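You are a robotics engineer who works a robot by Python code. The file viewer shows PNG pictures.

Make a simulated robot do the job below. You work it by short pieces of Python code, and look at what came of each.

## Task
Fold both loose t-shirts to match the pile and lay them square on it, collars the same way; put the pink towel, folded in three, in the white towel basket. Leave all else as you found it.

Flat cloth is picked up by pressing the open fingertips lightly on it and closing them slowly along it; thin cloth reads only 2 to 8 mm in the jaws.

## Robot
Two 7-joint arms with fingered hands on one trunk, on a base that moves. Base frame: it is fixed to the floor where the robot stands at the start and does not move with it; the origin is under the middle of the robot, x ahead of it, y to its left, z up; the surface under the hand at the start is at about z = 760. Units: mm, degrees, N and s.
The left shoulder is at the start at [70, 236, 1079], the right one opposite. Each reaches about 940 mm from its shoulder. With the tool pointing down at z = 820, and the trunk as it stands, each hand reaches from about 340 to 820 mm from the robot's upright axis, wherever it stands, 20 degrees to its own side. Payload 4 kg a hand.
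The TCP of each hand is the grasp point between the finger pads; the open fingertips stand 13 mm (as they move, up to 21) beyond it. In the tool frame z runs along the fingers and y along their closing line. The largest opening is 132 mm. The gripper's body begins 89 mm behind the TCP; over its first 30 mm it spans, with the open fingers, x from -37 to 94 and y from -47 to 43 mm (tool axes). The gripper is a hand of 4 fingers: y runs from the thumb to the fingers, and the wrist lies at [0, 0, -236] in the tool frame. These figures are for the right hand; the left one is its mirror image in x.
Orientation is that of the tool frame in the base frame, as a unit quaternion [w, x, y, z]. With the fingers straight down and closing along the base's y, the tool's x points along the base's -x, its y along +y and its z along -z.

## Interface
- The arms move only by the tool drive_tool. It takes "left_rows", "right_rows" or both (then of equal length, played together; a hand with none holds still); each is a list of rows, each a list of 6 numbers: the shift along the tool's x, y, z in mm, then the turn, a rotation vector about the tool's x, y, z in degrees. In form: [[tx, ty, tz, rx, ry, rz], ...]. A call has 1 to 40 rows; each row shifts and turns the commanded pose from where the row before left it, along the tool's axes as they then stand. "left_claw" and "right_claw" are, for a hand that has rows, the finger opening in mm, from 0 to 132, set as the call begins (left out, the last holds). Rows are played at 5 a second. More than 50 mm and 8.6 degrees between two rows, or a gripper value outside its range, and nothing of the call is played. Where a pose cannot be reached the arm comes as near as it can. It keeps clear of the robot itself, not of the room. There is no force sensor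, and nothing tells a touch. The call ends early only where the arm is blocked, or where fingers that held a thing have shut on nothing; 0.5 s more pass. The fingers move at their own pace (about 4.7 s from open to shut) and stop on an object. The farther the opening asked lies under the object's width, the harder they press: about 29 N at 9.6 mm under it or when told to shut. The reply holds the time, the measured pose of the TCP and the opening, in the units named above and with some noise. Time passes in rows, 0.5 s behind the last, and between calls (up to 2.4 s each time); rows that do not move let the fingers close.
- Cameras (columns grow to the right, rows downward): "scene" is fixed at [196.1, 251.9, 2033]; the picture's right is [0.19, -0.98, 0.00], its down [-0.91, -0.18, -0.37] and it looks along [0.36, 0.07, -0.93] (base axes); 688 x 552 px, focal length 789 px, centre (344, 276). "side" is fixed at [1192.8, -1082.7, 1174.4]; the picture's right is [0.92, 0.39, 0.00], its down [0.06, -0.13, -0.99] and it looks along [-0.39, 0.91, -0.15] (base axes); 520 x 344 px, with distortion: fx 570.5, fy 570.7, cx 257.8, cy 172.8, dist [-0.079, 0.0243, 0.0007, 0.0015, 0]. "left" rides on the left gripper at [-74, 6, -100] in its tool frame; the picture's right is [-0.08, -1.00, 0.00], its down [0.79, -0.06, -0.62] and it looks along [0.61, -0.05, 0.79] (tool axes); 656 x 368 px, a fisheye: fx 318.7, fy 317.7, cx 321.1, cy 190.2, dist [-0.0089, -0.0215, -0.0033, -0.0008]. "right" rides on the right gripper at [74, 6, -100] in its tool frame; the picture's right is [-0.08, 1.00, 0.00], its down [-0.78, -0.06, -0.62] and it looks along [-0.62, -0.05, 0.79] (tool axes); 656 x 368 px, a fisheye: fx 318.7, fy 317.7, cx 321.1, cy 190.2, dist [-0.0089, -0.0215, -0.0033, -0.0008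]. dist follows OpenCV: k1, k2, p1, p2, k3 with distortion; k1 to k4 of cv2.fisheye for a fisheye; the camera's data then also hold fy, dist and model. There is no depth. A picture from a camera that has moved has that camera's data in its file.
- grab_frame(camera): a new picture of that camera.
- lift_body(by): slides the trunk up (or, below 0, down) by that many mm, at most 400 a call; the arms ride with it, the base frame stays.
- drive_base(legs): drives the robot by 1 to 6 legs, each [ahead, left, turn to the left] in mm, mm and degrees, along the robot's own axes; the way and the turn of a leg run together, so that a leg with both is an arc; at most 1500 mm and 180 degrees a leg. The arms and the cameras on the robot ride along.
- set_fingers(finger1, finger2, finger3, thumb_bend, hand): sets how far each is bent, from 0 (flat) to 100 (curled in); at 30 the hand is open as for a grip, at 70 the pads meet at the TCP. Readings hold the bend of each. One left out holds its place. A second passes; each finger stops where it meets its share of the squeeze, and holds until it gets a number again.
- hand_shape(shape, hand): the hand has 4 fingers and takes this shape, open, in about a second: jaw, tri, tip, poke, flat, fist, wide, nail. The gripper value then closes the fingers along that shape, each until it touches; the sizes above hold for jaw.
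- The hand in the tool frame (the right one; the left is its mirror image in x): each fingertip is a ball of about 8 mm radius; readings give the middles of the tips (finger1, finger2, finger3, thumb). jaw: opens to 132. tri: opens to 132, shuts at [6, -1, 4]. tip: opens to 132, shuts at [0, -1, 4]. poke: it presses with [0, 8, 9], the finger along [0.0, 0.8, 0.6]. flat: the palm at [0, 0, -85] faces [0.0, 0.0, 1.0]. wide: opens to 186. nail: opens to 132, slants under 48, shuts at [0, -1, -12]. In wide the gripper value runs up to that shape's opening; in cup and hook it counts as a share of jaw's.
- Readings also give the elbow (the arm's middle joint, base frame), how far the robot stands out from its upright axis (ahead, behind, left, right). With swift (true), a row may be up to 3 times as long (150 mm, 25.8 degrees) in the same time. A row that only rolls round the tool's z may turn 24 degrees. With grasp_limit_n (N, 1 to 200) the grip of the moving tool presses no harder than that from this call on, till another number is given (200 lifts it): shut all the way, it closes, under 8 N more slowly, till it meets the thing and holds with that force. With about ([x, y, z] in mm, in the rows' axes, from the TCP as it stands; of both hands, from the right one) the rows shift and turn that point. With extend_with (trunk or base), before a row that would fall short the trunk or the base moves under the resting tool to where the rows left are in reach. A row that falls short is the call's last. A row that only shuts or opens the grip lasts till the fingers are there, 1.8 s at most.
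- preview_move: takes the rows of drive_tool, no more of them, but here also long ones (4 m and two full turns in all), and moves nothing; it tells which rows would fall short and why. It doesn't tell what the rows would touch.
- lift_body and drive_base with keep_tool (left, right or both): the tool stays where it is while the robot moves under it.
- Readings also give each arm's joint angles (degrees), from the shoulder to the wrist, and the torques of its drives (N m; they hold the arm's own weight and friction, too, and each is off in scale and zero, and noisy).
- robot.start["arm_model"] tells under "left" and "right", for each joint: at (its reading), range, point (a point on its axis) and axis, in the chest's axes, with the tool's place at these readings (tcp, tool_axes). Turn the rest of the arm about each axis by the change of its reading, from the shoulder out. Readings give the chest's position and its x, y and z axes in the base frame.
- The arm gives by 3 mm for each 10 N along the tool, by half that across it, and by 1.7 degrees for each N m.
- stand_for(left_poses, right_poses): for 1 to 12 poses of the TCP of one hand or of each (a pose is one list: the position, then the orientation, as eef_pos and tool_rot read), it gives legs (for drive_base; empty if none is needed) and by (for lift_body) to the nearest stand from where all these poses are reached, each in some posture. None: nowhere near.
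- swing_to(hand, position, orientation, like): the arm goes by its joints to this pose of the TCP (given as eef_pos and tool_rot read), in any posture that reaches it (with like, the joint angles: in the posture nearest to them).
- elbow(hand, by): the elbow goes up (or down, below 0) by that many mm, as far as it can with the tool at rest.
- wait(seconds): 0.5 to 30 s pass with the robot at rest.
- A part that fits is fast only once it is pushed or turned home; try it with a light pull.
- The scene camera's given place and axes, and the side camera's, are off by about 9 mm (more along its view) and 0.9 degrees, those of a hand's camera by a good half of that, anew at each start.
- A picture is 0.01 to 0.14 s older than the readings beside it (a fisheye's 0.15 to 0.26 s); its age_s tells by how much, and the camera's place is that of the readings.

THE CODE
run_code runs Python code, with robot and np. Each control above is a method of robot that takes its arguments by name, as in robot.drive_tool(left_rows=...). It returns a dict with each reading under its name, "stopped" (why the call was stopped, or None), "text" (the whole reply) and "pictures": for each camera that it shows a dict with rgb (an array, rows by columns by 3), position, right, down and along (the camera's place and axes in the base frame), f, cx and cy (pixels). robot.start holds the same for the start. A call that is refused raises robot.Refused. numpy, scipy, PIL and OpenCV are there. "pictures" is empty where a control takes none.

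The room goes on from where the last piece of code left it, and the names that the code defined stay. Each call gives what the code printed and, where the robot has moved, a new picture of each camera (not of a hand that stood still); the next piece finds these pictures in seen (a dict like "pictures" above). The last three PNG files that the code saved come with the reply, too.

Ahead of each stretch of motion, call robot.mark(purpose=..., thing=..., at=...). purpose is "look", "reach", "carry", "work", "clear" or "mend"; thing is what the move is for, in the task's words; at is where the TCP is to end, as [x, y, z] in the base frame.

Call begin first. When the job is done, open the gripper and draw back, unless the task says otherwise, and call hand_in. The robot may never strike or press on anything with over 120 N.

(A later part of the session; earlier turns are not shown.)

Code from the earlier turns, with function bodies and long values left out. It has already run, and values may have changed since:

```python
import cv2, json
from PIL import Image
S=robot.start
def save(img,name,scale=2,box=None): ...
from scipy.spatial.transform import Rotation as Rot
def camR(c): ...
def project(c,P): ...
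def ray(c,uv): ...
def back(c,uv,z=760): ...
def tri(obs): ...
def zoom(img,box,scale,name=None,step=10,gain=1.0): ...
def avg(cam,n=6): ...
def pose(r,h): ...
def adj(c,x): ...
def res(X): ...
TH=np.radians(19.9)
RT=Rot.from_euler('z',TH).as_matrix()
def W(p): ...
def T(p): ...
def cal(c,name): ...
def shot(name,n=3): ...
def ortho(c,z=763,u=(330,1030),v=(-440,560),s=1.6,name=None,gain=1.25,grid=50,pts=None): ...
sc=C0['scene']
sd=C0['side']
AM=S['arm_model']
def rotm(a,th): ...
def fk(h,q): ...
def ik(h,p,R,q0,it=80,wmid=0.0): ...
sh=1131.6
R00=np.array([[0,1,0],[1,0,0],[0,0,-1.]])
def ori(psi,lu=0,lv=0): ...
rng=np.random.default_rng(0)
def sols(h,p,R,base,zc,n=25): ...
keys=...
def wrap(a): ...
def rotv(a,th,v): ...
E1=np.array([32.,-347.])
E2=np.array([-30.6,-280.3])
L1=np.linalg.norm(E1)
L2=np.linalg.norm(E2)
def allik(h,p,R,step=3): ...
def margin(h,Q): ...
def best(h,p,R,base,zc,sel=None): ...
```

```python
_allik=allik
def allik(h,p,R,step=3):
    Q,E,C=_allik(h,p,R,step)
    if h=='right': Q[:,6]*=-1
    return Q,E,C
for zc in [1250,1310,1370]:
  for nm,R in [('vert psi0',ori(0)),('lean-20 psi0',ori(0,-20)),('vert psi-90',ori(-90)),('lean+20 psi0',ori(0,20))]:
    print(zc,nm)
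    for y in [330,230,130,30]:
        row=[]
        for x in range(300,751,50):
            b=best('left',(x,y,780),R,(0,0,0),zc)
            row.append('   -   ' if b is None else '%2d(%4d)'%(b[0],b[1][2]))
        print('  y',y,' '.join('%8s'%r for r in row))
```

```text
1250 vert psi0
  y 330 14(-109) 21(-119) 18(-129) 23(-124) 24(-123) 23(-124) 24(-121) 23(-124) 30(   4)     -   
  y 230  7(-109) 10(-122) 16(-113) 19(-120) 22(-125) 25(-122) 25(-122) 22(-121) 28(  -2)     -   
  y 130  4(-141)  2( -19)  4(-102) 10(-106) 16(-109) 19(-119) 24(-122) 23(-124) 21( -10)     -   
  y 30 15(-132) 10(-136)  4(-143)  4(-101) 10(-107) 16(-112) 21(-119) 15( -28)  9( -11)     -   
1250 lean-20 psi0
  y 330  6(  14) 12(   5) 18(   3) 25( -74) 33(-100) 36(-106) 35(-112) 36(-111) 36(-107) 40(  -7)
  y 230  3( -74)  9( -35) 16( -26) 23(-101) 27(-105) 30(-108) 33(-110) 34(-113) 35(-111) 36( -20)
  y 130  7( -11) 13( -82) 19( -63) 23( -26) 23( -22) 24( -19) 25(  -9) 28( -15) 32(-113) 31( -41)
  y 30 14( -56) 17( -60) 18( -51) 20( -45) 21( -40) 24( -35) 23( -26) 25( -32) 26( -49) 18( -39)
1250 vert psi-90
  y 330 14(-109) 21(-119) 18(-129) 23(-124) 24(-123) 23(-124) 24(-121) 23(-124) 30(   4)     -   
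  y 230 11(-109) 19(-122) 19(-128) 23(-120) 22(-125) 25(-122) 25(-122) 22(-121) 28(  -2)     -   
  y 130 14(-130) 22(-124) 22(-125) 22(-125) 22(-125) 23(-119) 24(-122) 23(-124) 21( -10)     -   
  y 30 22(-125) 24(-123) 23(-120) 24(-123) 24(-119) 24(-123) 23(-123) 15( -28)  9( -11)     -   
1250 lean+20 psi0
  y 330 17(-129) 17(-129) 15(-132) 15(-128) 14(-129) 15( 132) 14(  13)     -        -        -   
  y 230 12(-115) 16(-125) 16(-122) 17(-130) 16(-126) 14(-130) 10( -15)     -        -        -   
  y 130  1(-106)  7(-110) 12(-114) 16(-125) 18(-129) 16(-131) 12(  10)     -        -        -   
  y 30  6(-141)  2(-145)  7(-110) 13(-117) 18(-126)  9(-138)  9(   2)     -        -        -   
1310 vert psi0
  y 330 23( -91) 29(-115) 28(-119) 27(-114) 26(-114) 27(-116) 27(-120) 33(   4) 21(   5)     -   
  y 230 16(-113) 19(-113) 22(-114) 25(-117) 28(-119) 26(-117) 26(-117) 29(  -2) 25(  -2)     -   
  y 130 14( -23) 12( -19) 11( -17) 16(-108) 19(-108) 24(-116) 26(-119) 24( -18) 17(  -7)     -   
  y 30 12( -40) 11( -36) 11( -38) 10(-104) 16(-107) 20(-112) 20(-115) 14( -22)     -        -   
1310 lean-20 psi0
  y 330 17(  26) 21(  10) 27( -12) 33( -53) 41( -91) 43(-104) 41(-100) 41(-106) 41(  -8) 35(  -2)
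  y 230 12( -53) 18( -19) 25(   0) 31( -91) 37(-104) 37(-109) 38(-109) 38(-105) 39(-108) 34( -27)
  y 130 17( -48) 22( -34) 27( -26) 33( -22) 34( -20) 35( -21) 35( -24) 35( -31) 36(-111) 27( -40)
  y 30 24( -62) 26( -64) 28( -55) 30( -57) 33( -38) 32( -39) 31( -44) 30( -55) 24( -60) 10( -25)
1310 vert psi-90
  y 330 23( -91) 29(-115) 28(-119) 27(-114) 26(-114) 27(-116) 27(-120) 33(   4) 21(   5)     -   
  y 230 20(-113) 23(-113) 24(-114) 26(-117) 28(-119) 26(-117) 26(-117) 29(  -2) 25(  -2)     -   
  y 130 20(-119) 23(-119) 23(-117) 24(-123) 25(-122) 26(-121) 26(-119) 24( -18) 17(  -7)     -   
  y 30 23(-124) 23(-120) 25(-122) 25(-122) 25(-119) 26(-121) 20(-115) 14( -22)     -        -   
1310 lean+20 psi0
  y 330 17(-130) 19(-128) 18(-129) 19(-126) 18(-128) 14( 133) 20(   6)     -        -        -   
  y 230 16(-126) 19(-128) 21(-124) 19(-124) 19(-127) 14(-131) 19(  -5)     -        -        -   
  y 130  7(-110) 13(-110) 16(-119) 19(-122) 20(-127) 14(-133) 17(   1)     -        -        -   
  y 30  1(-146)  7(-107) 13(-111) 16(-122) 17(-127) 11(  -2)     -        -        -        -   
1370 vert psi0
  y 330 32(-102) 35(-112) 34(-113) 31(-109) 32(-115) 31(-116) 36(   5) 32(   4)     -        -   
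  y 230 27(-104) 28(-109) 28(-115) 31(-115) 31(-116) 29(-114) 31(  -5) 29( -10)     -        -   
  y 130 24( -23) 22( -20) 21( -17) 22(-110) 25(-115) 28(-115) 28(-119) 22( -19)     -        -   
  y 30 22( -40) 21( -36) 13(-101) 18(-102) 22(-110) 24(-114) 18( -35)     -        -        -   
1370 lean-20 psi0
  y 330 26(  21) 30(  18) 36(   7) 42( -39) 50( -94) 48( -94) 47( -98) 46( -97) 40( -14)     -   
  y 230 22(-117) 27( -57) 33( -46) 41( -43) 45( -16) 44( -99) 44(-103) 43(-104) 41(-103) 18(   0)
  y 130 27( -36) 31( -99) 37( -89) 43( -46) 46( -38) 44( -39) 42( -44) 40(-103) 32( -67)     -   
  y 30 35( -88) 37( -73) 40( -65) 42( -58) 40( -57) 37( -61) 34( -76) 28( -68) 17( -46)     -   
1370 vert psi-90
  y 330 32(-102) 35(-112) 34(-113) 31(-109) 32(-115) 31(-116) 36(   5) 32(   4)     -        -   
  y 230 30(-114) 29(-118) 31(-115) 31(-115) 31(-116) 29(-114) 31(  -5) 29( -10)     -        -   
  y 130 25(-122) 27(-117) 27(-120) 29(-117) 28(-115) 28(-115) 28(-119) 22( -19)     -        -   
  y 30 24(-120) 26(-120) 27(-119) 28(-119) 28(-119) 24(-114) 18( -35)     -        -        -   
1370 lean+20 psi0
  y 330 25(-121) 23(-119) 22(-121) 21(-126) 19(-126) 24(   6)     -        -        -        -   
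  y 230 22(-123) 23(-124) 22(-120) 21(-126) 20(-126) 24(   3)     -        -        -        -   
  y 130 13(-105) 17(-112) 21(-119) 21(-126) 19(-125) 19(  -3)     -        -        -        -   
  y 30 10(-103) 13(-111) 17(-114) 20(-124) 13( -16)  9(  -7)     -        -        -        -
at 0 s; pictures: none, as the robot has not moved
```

```python
LAST={'r':S}
def note(r):
    LAST['r']=r
    if r.get('stopped'): print('STOPPED:',r['stopped'])
    return r
def tpose(h,r=None):
    p,R=pose(r or LAST['r'],h); return T(p),RT.T@R
def angles(R):
    z=-R[:,2]; ax=np.cross([0,0,1],z); n=np.linalg.norm(ax); a=np.degrees(np.arctan2(n,z[2]))
    rv=ax/n*a if n>1e-9 else np.zeros(3); R0=Rot.from_rotvec(-np.radians(rv)).as_matrix()@R
    return np.array([np.degrees(np.arctan2(R0[1,1],R0[0,1])),rv[1],-rv[0]])
def tbase(r=None):
    x,y,hd=(r or LAST['r'])['robot x, y, heading']; p=T([x,y,0]); return np.array([p[0],p[1],hd-np.degrees(TH)])
def status(r=None):
    r=r or LAST['r']
    print('t',r['t'],'base',tbase(r),'chest z',r['chest position'][2])
    for h in ['left','right']:
        p,R=tpose(h,r); print(h,p,angles(R),'open',r[h+'_opening'],'q',np.array(r[h+'_joint angles']),'elbow',T(r[h+'_elbow']))
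def leg_to(u,v,hd=0):
    b=tbase(); a=np.radians(b[2]); d=np.array([u-b[0],v-b[1]]); d=np.array([[np.cos(a),np.sin(a)],[-np.sin(a),np.cos(a)]])@d
    th=np.radians(hd-b[2])
    if abs(th)>1e-4:
        V=np.array([[np.sin(th),-(1-np.cos(th))],[1-np.cos(th),np.sin(th)]])/th; d=np.linalg.solve(V,d)
    return [float(d[0]),float(d[1]),float(np.degrees(th))]
def mark(purpose,thing,at): robot.mark(purpose=purpose,thing=thing,at=[float(x) for x in W(at)])
mark('reach','orange t-shirt',(440,385,780))
r=note(robot.lift_body(by=240,keep_tool='both')); status()
print(leg_to(0,240))
if not r['stopped']:
    r=note(robot.drive_base(legs=[leg_to(0,240)],keep_tool='both')); status(); print(r['text'])
```

```text
t 4.1 base [  2.5   0.7 -19.9] chest z 1317.0
left [506.3 327.3 918.5] [70.3  0.1 -0.5] open 131.9 q [ -29.8  115.6   -7.1  117.8  -46.1    2.8 -145.3] elbow [ 347.1  459.4 1429. ]
right [476.8 -88.1 938.4] [69.8  0.5  0.2] open 131.9 q [ 105.    -7.4 -121.6   87.4  -57.2   16.7   95.6] elbow [ 323.7 -292.8 1389.9]
[-44.01779984269529, 236.46230037539883, 19.9]
t 7.9 base [  5.2 140.3  -8.1] chest z 1318.1
left [505.8 327.2 919.9] [70.7 -0.2 -0.5] open 131.9 q [ -61.3  146.7   30.8  115.3  -43.2    5.1 -119.7] elbow [ 409.1  500.6 1438. ]
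right [476.4 -87.8 939.9] [69.8  0.3  0.2] open 131.9 q [ 110.5   26.3 -131.1  107.9  -55.     8.4   89.5] elbow [ 331.7 -276.4 1411.9]
t: 7.9
left_eef_pos: [364.2, 479.8, 919.9]
left_tool_rot: [0.0, -0.005, 1.0, 0.005]
left_opening: 131.9
left_shape: jaw
left_bend: [30.0, 30.0, 30.0, 30.0]
left_fingertips: [[-23.2, 74.5, 5.3], [-0.2, 72.7, 5.4], [23.6, 73.8, 4.7], [0.0, -75.9, 3.8]]
left_joint angles: [-61.3, 146.7, 30.8, 115.3, -43.2, 5.1, -119.7]
left_joint torques: [16.82, 2.76, 6.71, -2.31, -0.1, -0.12, -0.08]
left_elbow: [214.3, 610.0, 1438.0]
right_eef_pos: [477.8, 79.6, 939.9]
right_tool_rot: [-0.002, 0.003, 1.0, -0.003]
right_opening: 131.9
right_shape: jaw
right_bend: [30.0, 30.0, 30.0, 30.0]
right_fingertips: [[23.3, 74.1, 5.0], [-0.4, 73.9, 5.1], [-22.9, 73.8, 4.8], [0.5, -74.8, 4.4]]
right_joint angles: [110.5, 26.3, -131.1, 107.9, -55.0, 8.4, 89.5]
right_joint torques: [20.47, -1.99, 8.18, -0.56, 0.14, 0.22, 0.22]
right_elbow: [406.0, -147.0, 1411.9]
trunk travel left (down, up): [-798.0, 142.0]
robot x, y, heading: [-42.9, 133.7, 11.8]
stands out: [560.0, 290.0, 500.0, 450.0]
chest position: [-34.8, 137.3, 1318.1]
chest axes: [[0.9789, 0.2042, -0.0037], [-0.2042, 0.9789, -0.0005], [0.0035, 0.0012, 1.0]]
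cut short: leg 1
at 8 s; pictures: scene, side
```

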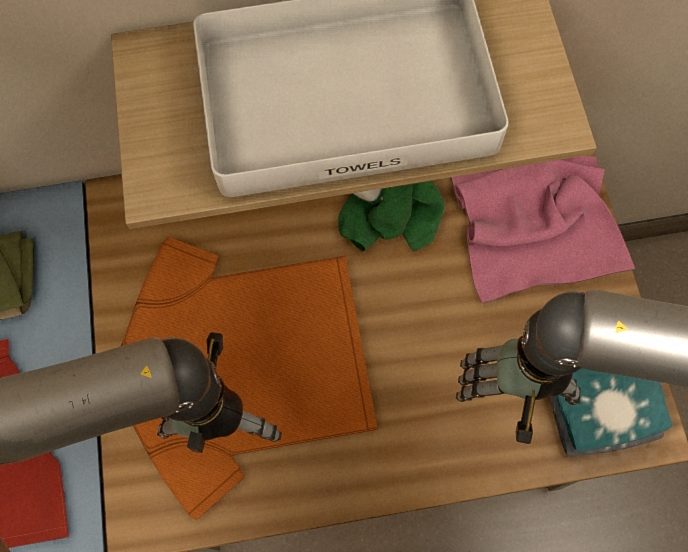

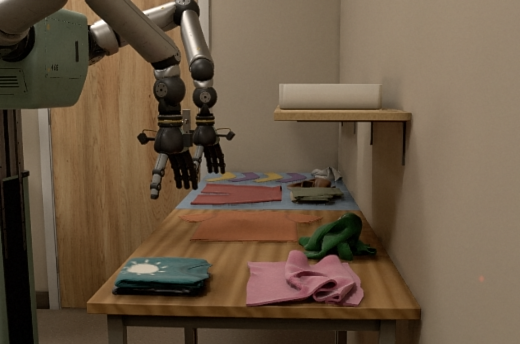

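```python
r=note(robot.drive_base(legs=[leg_to(0,240)])); status()
def chest(r=None):
    r=r or LAST['r']; return T(r['chest position']),RT.T@np.array(r['chest axes']).T
def arm_pts(h,q,r=None):
    o,Rc=chest(r); p,R,pts,ax=fk(h,q); return o+Rc@p,Rc@R,o+pts@Rc.T
def postures(h,p,R,r=None,step=6):
    o,Rc=chest(r); Q,E,C=allik(h,Rc.T@(np.array(p,float)-o),Rc.T@R,step); return Q,o+E@Rc.T,o+C@Rc.T
Q,E,C=postures('left',(440,385,840),ori(180))
for q,e in zip(Q,E): print(np.round(q),round(margin('left',q)),np.round(e))
```

```text
t 9.6 base [  3.2 241.    0. ] chest z 1318.3
left [469.7 495.6 920. ] [78.7 -0.1 -0.4] open 131.9 q [ -61.3  146.6   30.7  115.3  -43.2    5.1 -119.7] elbow [ 349.   653.1 1438. ]
right [499.   80.8 940.1] [77.9  0.3  0.4] open 131.9 q [ 110.5   26.2 -131.1  107.9  -55.     8.4   89.5] elbow [ 382.3 -127.9 1412. ]
[   1.    4.  -19.  112.   11. -112. -171.] 1 [114. 492. 972.]
[  -0.   -0.  -14.  112.   -1. -112. -165.] 3 [106. 468. 971.]
[  -1.   -5.   -8.  112.  -14. -112. -159.] 3 [102. 443. 972.]
[  -1.  -10.   -2.  111.  -27. -113. -153.] 2 [102. 416. 976.]
[ 68.  35. -91. 105. -81. -22. -21.] 3 [ 356.  649. 1200.]
[  86.   31. -116.  108.  -64.  -12.  -15.] 20 [ 386.  632. 1279.]
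[  97.   24. -133.  109.  -50.   -6.   -9.] 14 [ 403.  596. 1337.]
[ 105.   15. -146.  111.  -37.   -2.   -3.] 1 [ 411.  551. 1381.]
at 10 s; pictures: scene, right, left, side
```

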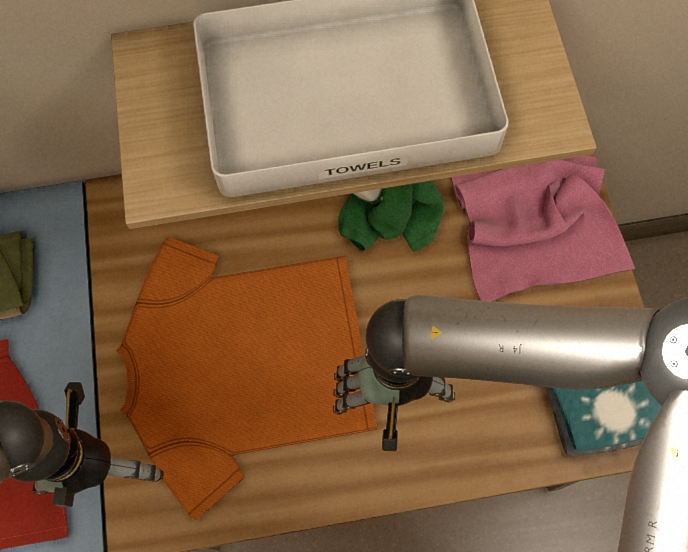

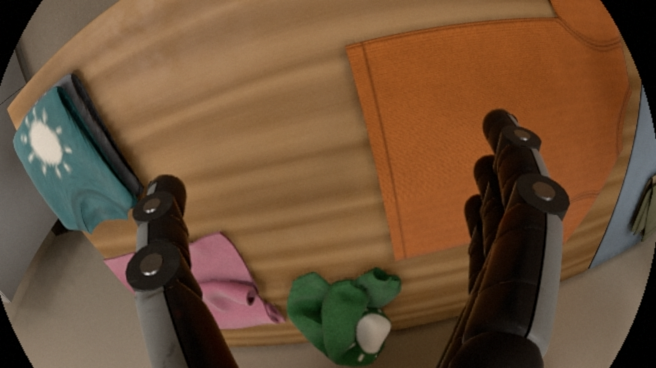

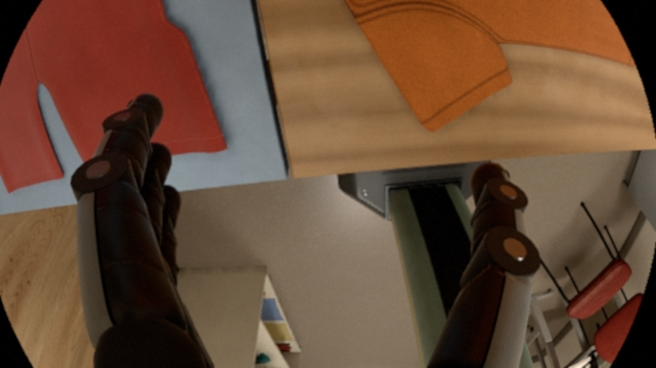

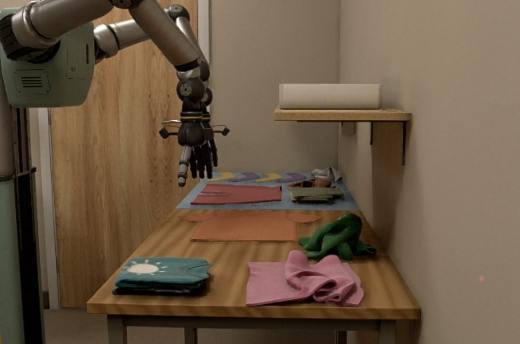

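```python
C1={k:shot(k,4) for k in ['scene','side','right','left']}
qa=np.array(LAST['r']['left_joint angles']); qb=np.array([86,31,-116,108,-64,-12,-15.])
for s in np.linspace(0,1,11):
    p,R,pts=arm_pts('left',qa+(qb-qa)*s); print(round(s,1),p,angles(R),'elbow',pts[3],'J5',pts[4])
ortho(C1['right'],z=800,u=(700,1030),v=(-420,200),s=2.5,name='a.png',gain=1.6)
zoom(C1['right']['rgb'],(260,240,430,368),8,'b.png',gain=1.7)
ortho(C1['scene'],z=763,u=(340,920),v=(40,560),s=2,name='c.png')
```

```text
0.0 [468.3 495.1 922. ] [78.8 -0.3 -0.6] elbow [ 351.5  653.3 1438.4] J5 [ 460.1  489.3 1236.4]
0.1 [484.6 640.2 965.7] [106.   -5.7  -6.8] elbow [ 280.2  714.9 1469.9] J5 [ 449.6  600.3 1275.9]
0.2 [452. 739. 980.] [132.1  -7.2  -8.5] elbow [ 204.6  764.9 1465.5] J5 [ 411.   690.8 1288.4]
0.3 [405.1 777.3 954.7] [154.9  -7.   -5.3] elbow [ 141.9  800.7 1427.3] J5 [ 367.   748.5 1265.8]
0.4 [372.9 754.5 903.8] [172.7  -6.3   1.8] elbow [ 106.2  820.2 1365.6] J5 [ 339.4  766.5 1216.6]
0.5 [365.4 682.7 852.6] [-175.5   -5.    10.5] elbow [ 105.1  822.7 1295.9] J5 [ 339.4  744.5 1160. ]
0.6 [374.9 583.9 820.3] [-169.9   -2.5   18.3] elbow [ 138.1  808.8 1235.2] J5 [ 364.   688.9 1116.5]
0.7 [387.3 484.4 811. ] [-169.6    1.3   22.4] elbow [ 197.   780.1 1198.3] J5 [ 399.6  611.4 1098.3]
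0.8 [396.3 408.7 816. ] [-172.8    4.9   20.6] elbow [ 268.3  738.9 1193.9] J5 [ 431.   526.4 1105.1]
0.9 [409.4 373.6 825.8] [-177.1    5.2   12.6] elbow [ 336.3  688.  1223.8] J5 [ 449.6  448.3 1128. ]
1.0 [443.  384.5 843.3] [179.9  -0.3  -0. ] elbow [ 386.8  630.4 1282.9] J5 [ 457.   388.4 1156.4]
at 10 s; pictures: a.png, b.png, c.png
```

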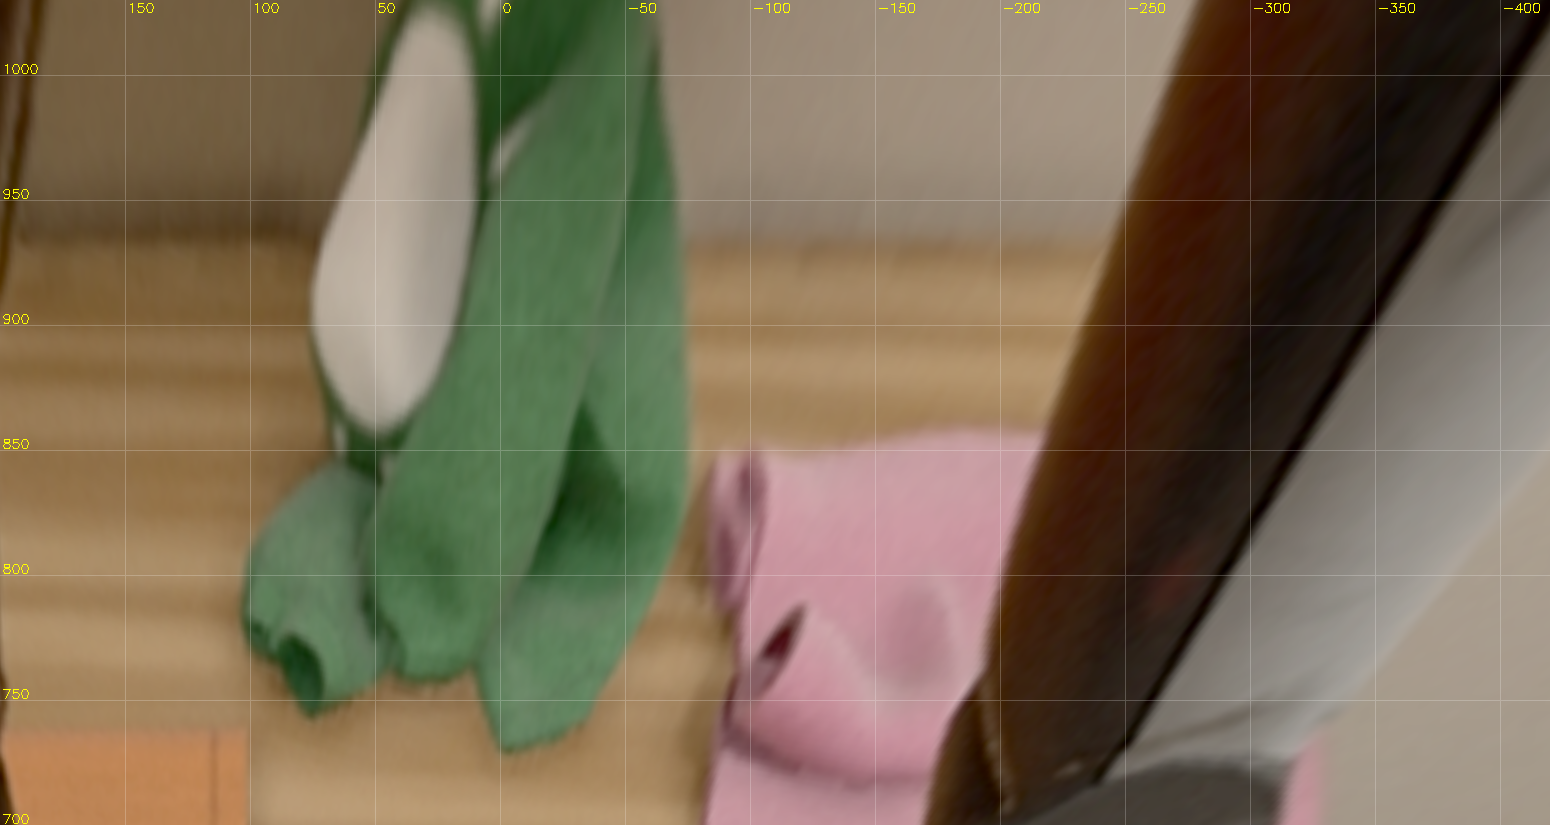

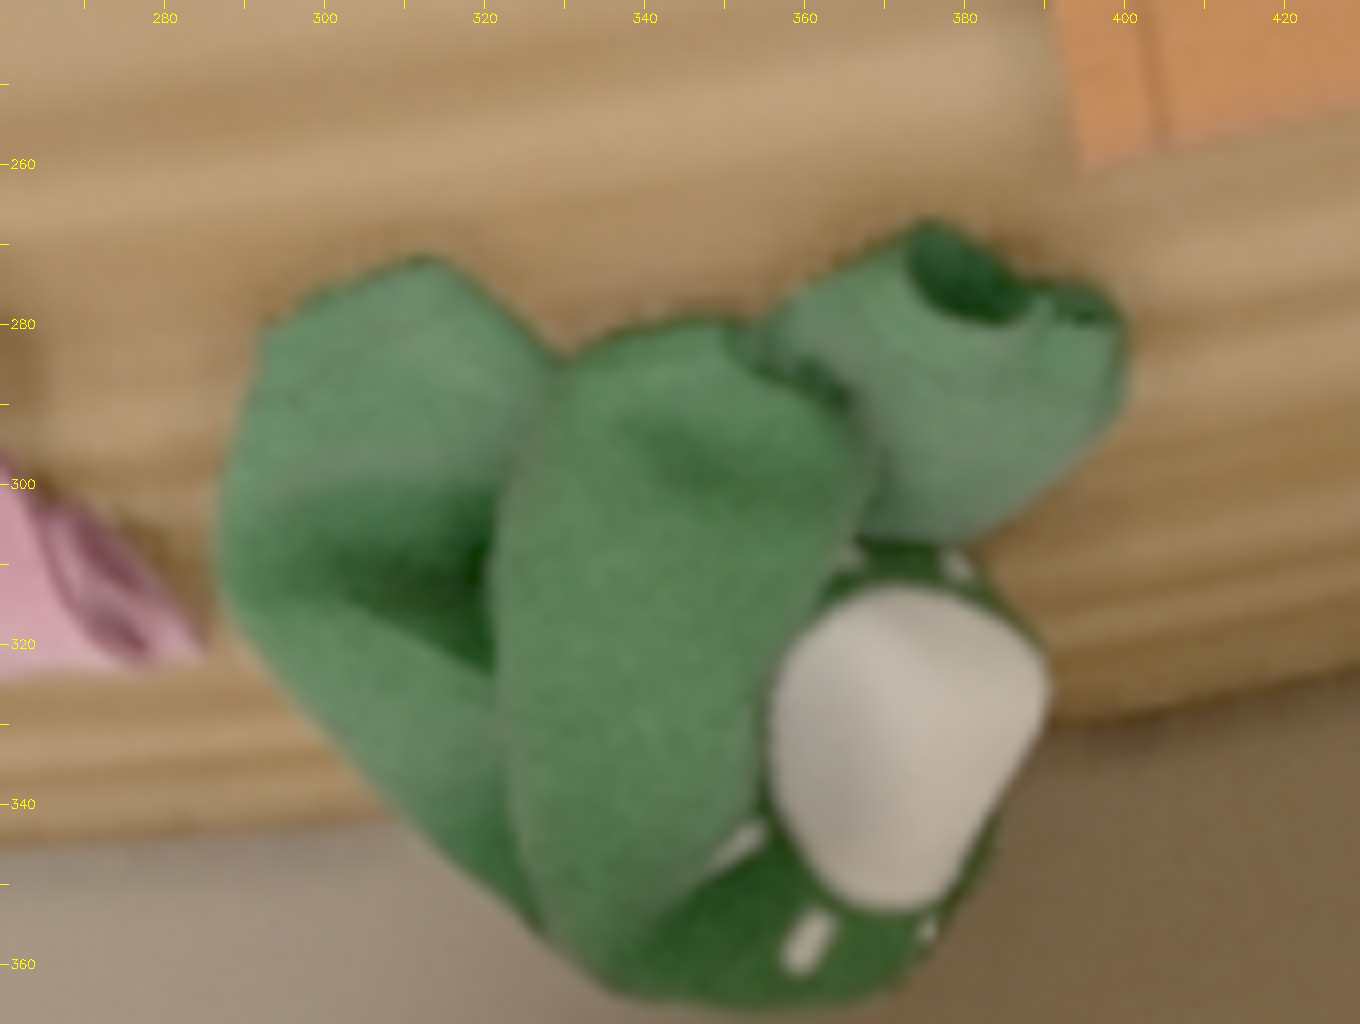

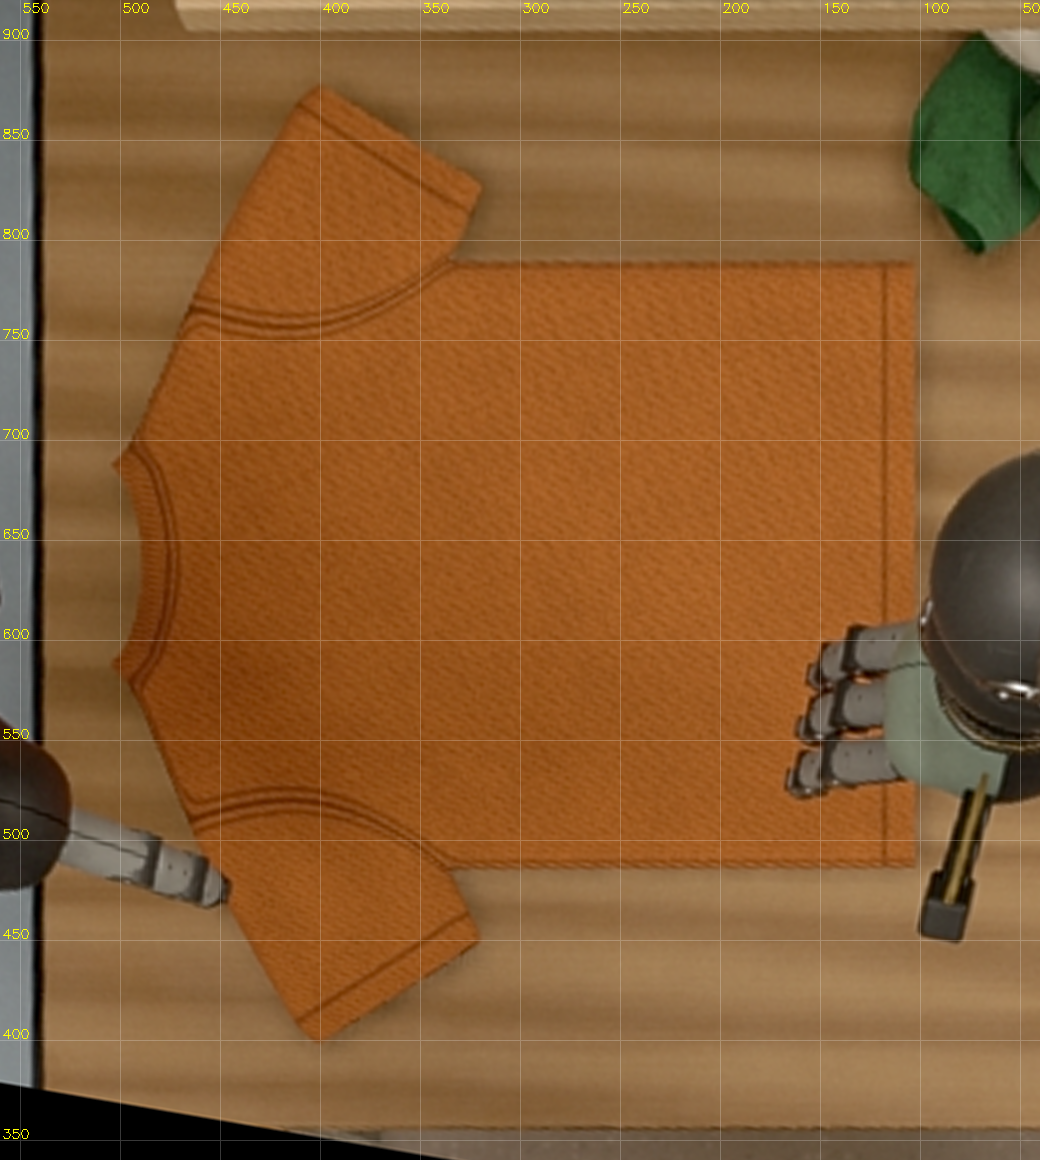

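```python
def quat(R):
    x,y,z,w=Rot.from_matrix(RT@R).as_quat(); return [float(w),float(x),float(y),float(z)]
mark('reach','orange t-shirt, near sleeve',(440,385,880))
try:
    r=note(robot.swing_to(hand='left',position=[float(x) for x in W((440,385,880))],orientation=quat(ori(180)),like=[95,30,-122,110,-62,-12,-15])); status()
except robot.Refused as e: print('refused',e)
```

```text
t 16.8 base [  3.3 240.5   0. ] chest z 1317.4
left [440.  385.  879.9] [179.8  -0.1  -0.1] open 131.9 q [  92.8   31.5 -117.6  113.4  -64.9   -8.2  -10.5] elbow [ 385.3  632.7 1318. ]
right [499.1  78.8 939.7] [77.8  0.3  0.4] open 131.9 q [ 110.5   26.3 -131.1  107.9  -55.1    8.5   89.5] elbow [ 381.9 -128.7 1411.1]
at 17 s; pictures: scene, left, side
```

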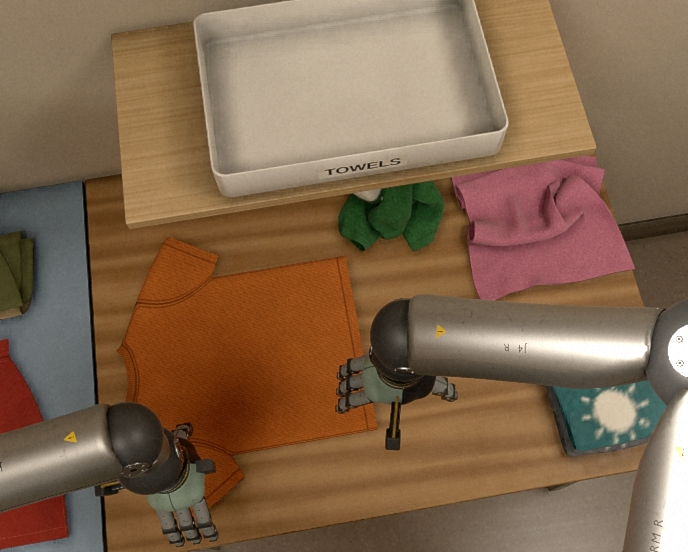

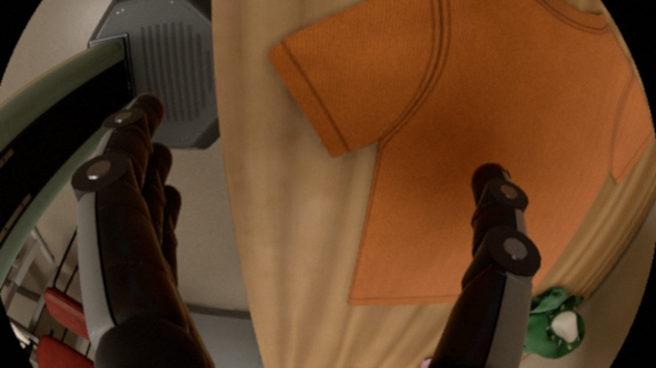

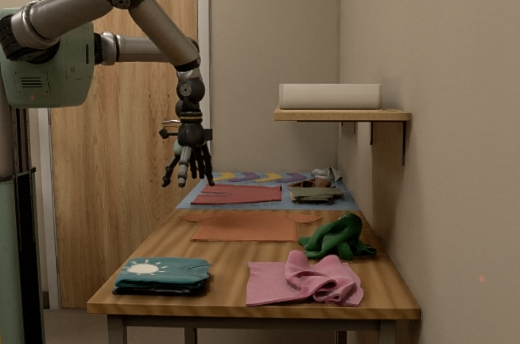

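```python
from scipy.interpolate import PchipInterpolator
CMD={}
def sync(hs=('left','right')):
    for h in hs:
        p,R=tpose(h); a=angles(R); 
        if h in CMD: a[0]=CMD[h][3]+wrap(a[0]-CMD[h][3])
        else: a[0]=a[0]%360
        CMD[h]=np.r_[p,a]
sync()
def dense(h,wps,n,smooth=True,start=None):
    X=np.array([CMD[h] if start is None else start]+[list(w)+[0]*(6-len(w)) for w in wps],float); t=np.r_[0,np.cumsum(n)]; ts=np.arange(1,t[-1]+1)
    if smooth and len(t)>2: return PchipInterpolator(t,X)(ts)
    return np.stack([np.interp(ts,t,X[:,k]) for k in range(6)],-1)
def torows(start,D):
    rows=[];p=start[:3];R=ori(*start[3:])
    for d in D:
        R2=ori(*d[3:]); rows.append([float(x) for x in np.r_[R.T@(d[:3]-p),Rot.from_matrix(R.T@R2).as_rotvec(degrees=True)]]); p=d[:3];R=R2
    return rows
def tips(h,r=None):
    r=r or LAST['r']; p,R=tpose(h,r); return p+np.array(r[h+'_fingertips'])@R.T
def move(L=None,R=None,n=None,lc=None,rc=None,smooth=True,preview=False,quiet=False,**kw):
    args={};D={}
    for h,w,c in (('left',L,lc),('right',R,rc)):
        if w is None and c is not None: w=[CMD[h]]*len(n)
        if w is None: continue
        D[h]=dense(h,w,n,smooth); rows=torows(CMD[h],D[h]); args[h+'_rows']=rows
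        a=np.array(rows); ms=np.linalg.norm(a[:,:3],axis=1).max(); mr=np.linalg.norm(a[:,3:],axis=1).max()
        if preview or ms>50 or mr>8.6: print(h,'rows',len(rows),'max step',round(ms,1),round(mr,1))
        if c is not None and not preview: args[h+'_claw']=c
    if preview:
        t=robot.preview_move(**args)['text']; print('\n'.join(l for l in t.split('\n') if 'fingertips' not in l)); return
    r=note(robot.drive_tool(**args,**kw))
    extra=[l for l in r['text'].split('\n') if not l.startswith(('t:','left_','right_','trunk travel','robot x','stands out','chest '))]
    if extra: print(extra)
    for h in D:
        CMD[h]=D[h][-1].copy(); p,Rm=tpose(h); a=angles(Rm); err=p-CMD[h][:3]
        if not quiet or np.linalg.norm(err)>6: print(h,'at',p,a,'err',err,'open',r[h+'_opening'],'q',np.round(r[h+'_joint angles']),'tip z',tips(h)[:,2]-8)
        if r['stopped'] or np.linalg.norm(err)>12: sync([h]); print('  resynced',h)
    return r
mark('reach','orange t-shirt, near sleeve and hem corner',(507,133,790))
kw=dict(L=[(436,385,830,180),(434,385,790,180)],R=[(505,125,835,165),(507,133,790,180)],n=[13,7])
move(**kw,preview=True)
move(**kw,lc=28,rc=22)
print(tips('left'),tips('right'),LAST['r']['left_fingertips'],LAST['r']['right_fingertips'],LAST['r']['left_bend'],LAST['r']['right_bend'])
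print(LAST['r']['left_joint torques'],LAST['r']['right_joint torques'])
```

```text
left rows 20 max step 6.3 0.0
right rows 20 max step 10.3 9.5
every row is in reach
right rows 20 max step 10.3 9.5
Traceback (most recent call last):
  File "code16", line 44, in <module>
    move(**kw,lc=28,rc=22)
    ~~~~^^^^^^^^^^^^^^^^^^
  File "code16", line 33, in move
    r=note(robot.drive_tool(**args,**kw))
           ~~~~~~~~~~~~~~~~^^^^^^^^^^^^^
Refused: row 1 steps farther than a row can; nothing moved
at 17 s; pictures: scene, side
```

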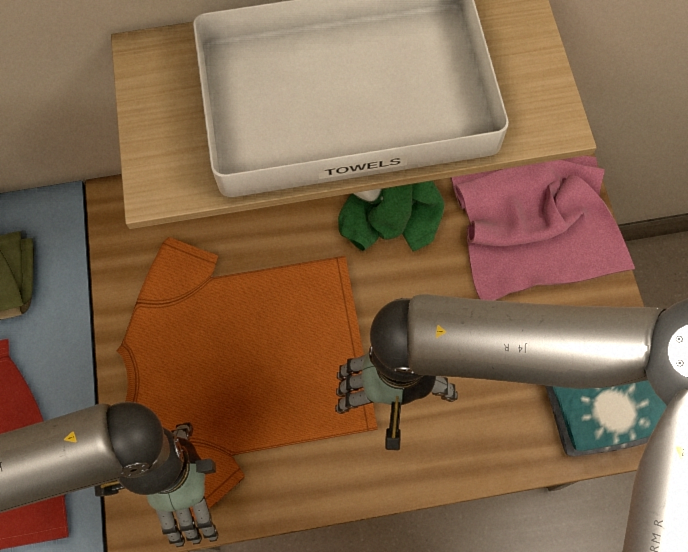

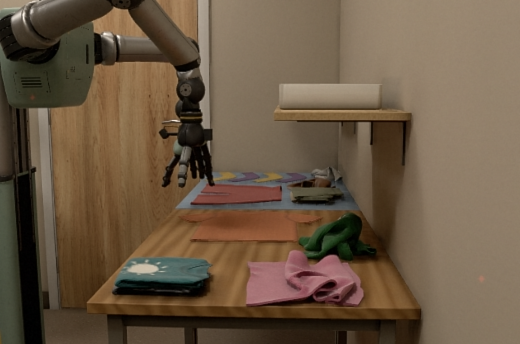

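```python
kw=dict(L=[(436,385,830,180),(434,385,790,180)],R=[(505,122,835,155),(507,133,790,180)],n=[13,7])
move(**kw,lc=28,rc=22)
print(tips('left'),tips('right'),LAST['r']['left_fingertips'],LAST['r']['right_fingertips'],LAST['r']['left_bend'],LAST['r']['right_bend'])
print(LAST['r']['left_joint torques'],LAST['r']['right_joint torques'])
```

```text
["left joints allow a turn about the tool's z of: [160.0, -200.0]", "right joints allow a turn about the tool's z of: [210.0, -160.0]"]
left at [433.7 385.  790.2] [-179.9    0.1    0.1] err [-0.3 -0.   0.2] open 27.6 q [  82.   28. -122.  104.  -57.  -15.  -17.] tip z [777.2 777.  777.6 779.1]
right at [506.7 134.3 791.3] [-179.9    0.1    0.1] err [-0.3  1.3  1.3] open 22.0 q [  86.   17. -125.   88.  -54.   -3.  -19.] tip z [778.4 778.2 778.8 780.2]
[[413.4 408.4 785.2]
 [412.9 384.7 785. ]
 [412.2 361.4 785.6]
 [456.1 384.9 787.1]] [[487.8 111.  786.4]
 [487.3 133.3 786.2]
 [488.1 157.6 786.8]
 [527.3 134.2 788.2]] [[-23.5, 20.3, 5.0], [0.2, 20.8, 5.2], [23.5, 21.5, 4.7], [0.1, -22.4, 3.1]] [[23.2, 18.9, 5.0], [0.9, 19.3, 5.1], [-23.4, 18.5, 4.5], [0.1, -20.7, 3.1]] [62.0, 62.0, 62.0, 62.0] [63.0, 63.0, 63.0, 63.0]
[17.49, 1.44, 8.15, 0.99, -0.12, -0.06, -0.05] [21.81, -0.97, 8.14, 1.21, 0.02, 0.19, 0.26]
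at 22 s; pictures: scene, right, left, side
```

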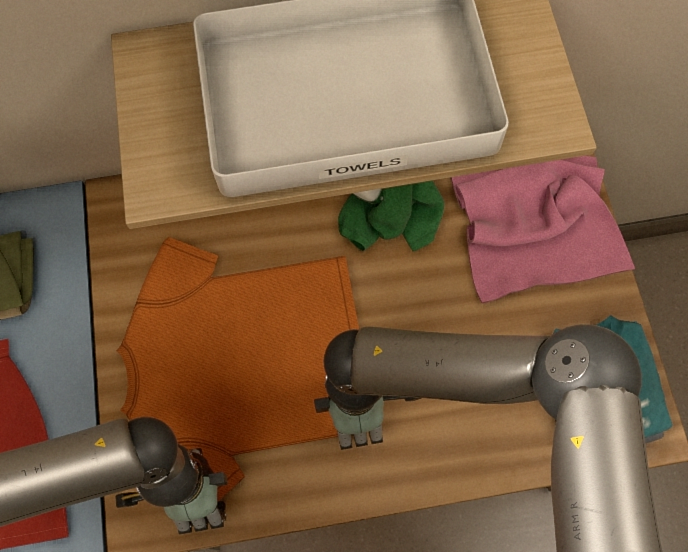

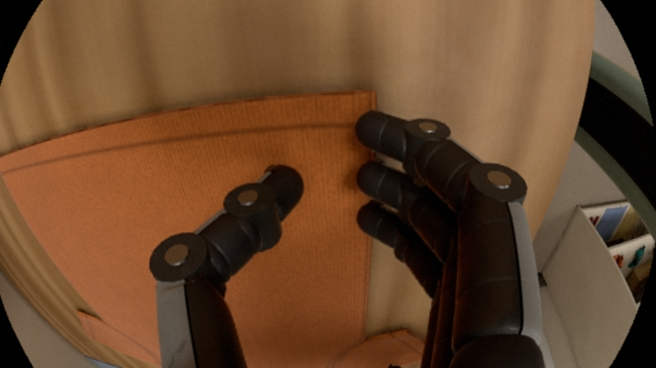

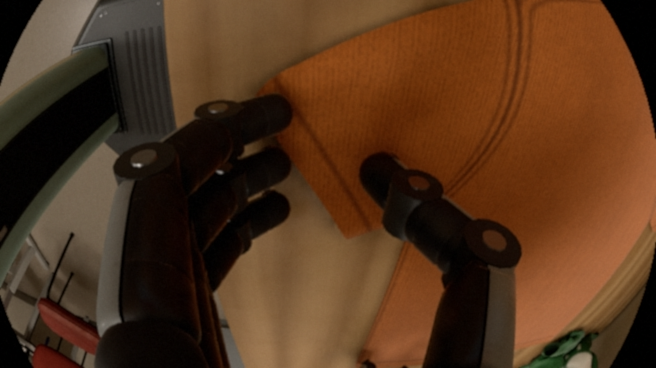

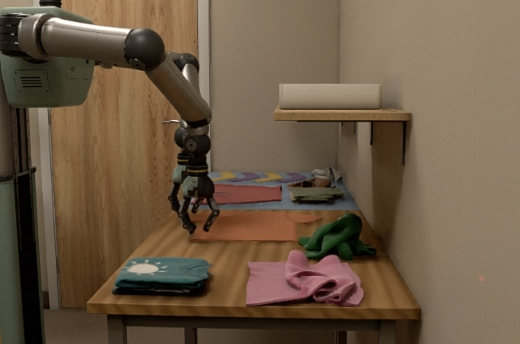

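```python
def handview(h,name,z=763,scale=2.5,n=2,box=(130,20,560,330),gain=1.6,corr=True):
    c=shot(h,n) if corr else avg(h,n); im=zoom(c['rgb'],box,scale,gain=gain); tp=tips(h)
    for t in tp:
        a=(project(c,W(t))-box[:2]+.5)*scale; b=(project(c,W([t[0],t[1],z]))-box[:2]+.5)*scale
        rad=8/np.linalg.norm(W(t)-c['position'])*318*scale
        cv2.circle(im,tuple(a.astype(int)),int(rad),(0,255,255),1); cv2.drawMarker(im,tuple(b.astype(int)),(0,255,0),0,8)
    if name: Image.fromarray(im).save(name)
    return c,im
cl,il=handview('left',None); cr,ir=handview('right',None)
Image.fromarray(np.vstack([il,ir])).save('a.png')
print(T(back(cr,(375,91),763)), T(back(cl,(346,238),763)))
```

```text
[481.9 105.1 763. ] [453.4 323.2 763. ]
at 22 s; pictures: a.png
```

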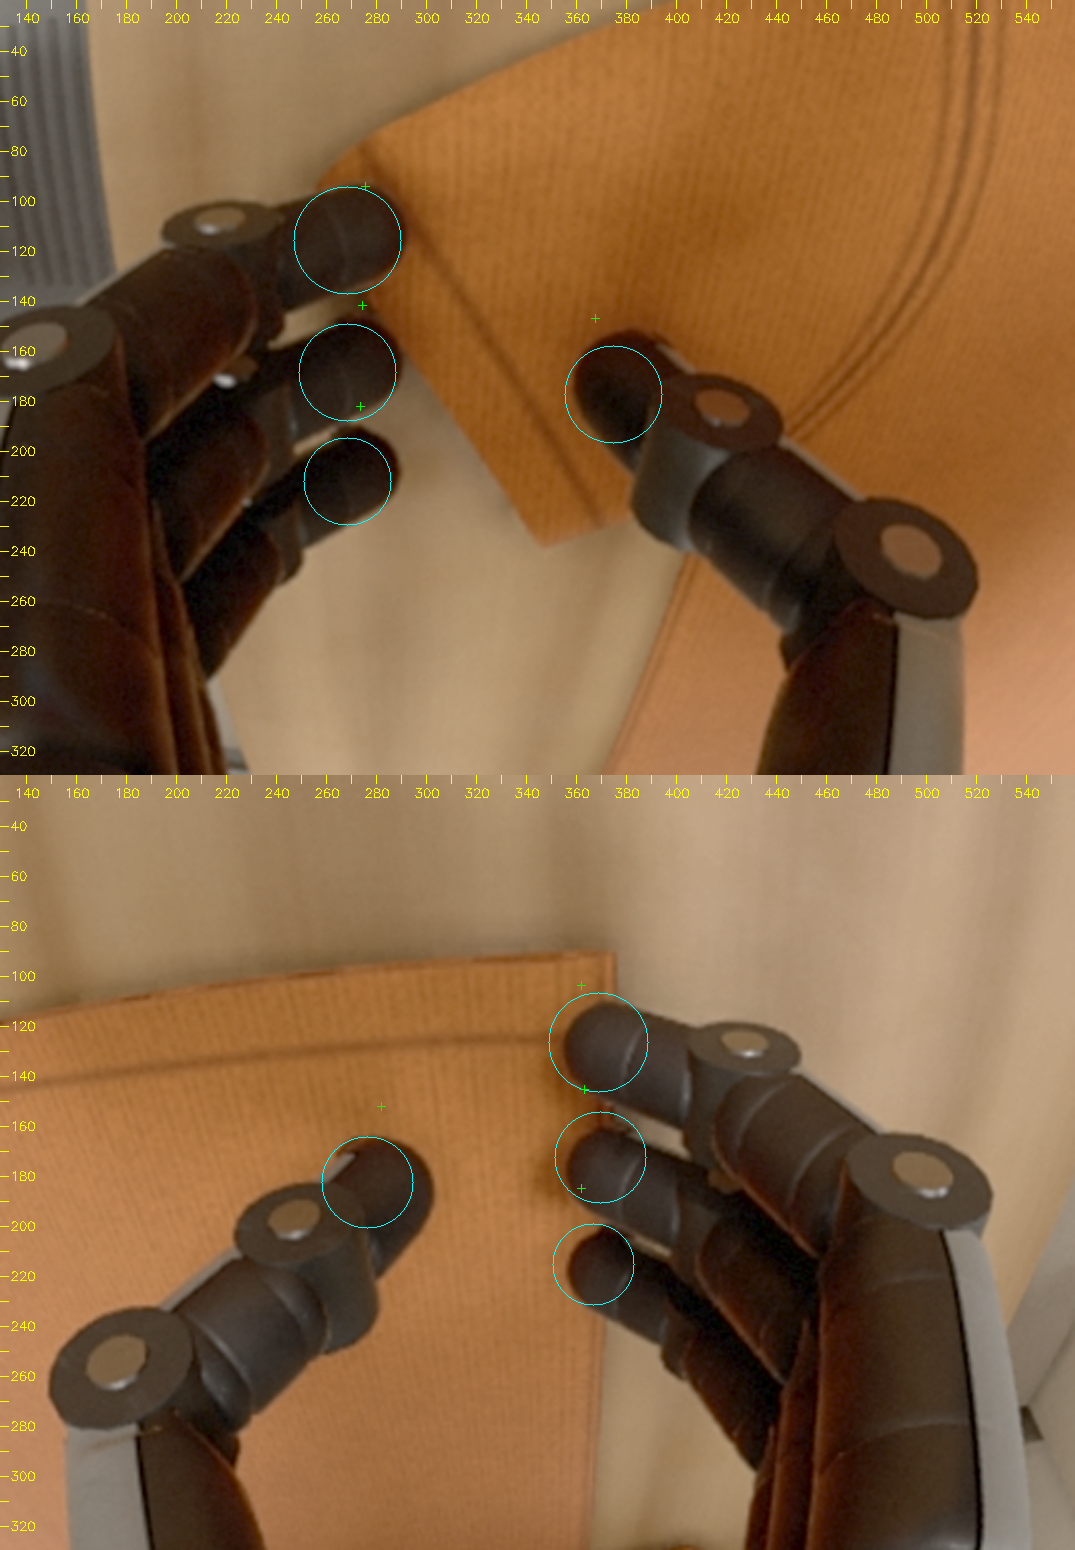

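```python
def force(h,r,r0):
    q=np.array(r[h+'_joint angles']); p,R,pts,ax=fk(h,q); J=np.cross(ax,(p-pts)/1000)
    dt=np.array(r[h+'_joint torques'])-np.array(r0[h+'_joint torques']); o,Rc=chest(r)
    return Rc@np.linalg.lstsq(J,-dt,rcond=None)[0]
r0=LAST['r']
r=move(L=[(439,385,773.5,180,2.5,0)],R=[(507,133,773.5,180,2.5,0)],n=[5])
for h in ['left','right']: print(h,force(h,r,r0),r[h+'_fingertips'],r[h+'_bend'],r[h+'_joint torques'])
cl,il=handview('left',None); cr,ir=handview('right',None)
Image.fromarray(np.vstack([il,ir])).save('a.png')
```

```text
["left joints allow a turn about the tool's z of: [160.0, -200.0]", "right joints allow a turn about the tool's z of: [210.0, -160.0]"]
left at [439.  384.5 775.3] [-179.9    2.4    0.2] err [ 0.  -0.5  1.8] open 27.6 q [  81.   27. -122.   99.  -56.  -11.  -20.] tip z [763.2 762.9 763.6 763.7]
right at [505.8 134.2 775.2] [-179.9    2.2   -0.1] err [-1.2  1.2  1.7] open 22.2 q [  84.   16. -125.   84.  -53.   -0.  -21.] tip z [762.9 762.8 763.5 763.3]
left [-0.7  0.4  5.1] [[-22.8, 22.6, 5.0], [0.2, 21.5, 5.3], [23.5, 21.5, 4.7], [0.3, -21.7, 2.7]] [62.0, 62.0, 62.0, 62.0] [16.04, 1.45, 7.25, 0.43, 0.12, -0.15, -0.03]
right [0.1 0.2 2.1] [[23.2, 18.9, 5.0], [0.9, 19.3, 5.1], [-23.4, 18.5, 4.5], [0.1, -20.7, 3.1]] [63.0, 63.0, 63.0, 63.0] [20.94, -0.93, 7.31, 1.24, 0.09, 0.29, 0.27]
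at 23 s; pictures: scene, right, left, side, a.png
```

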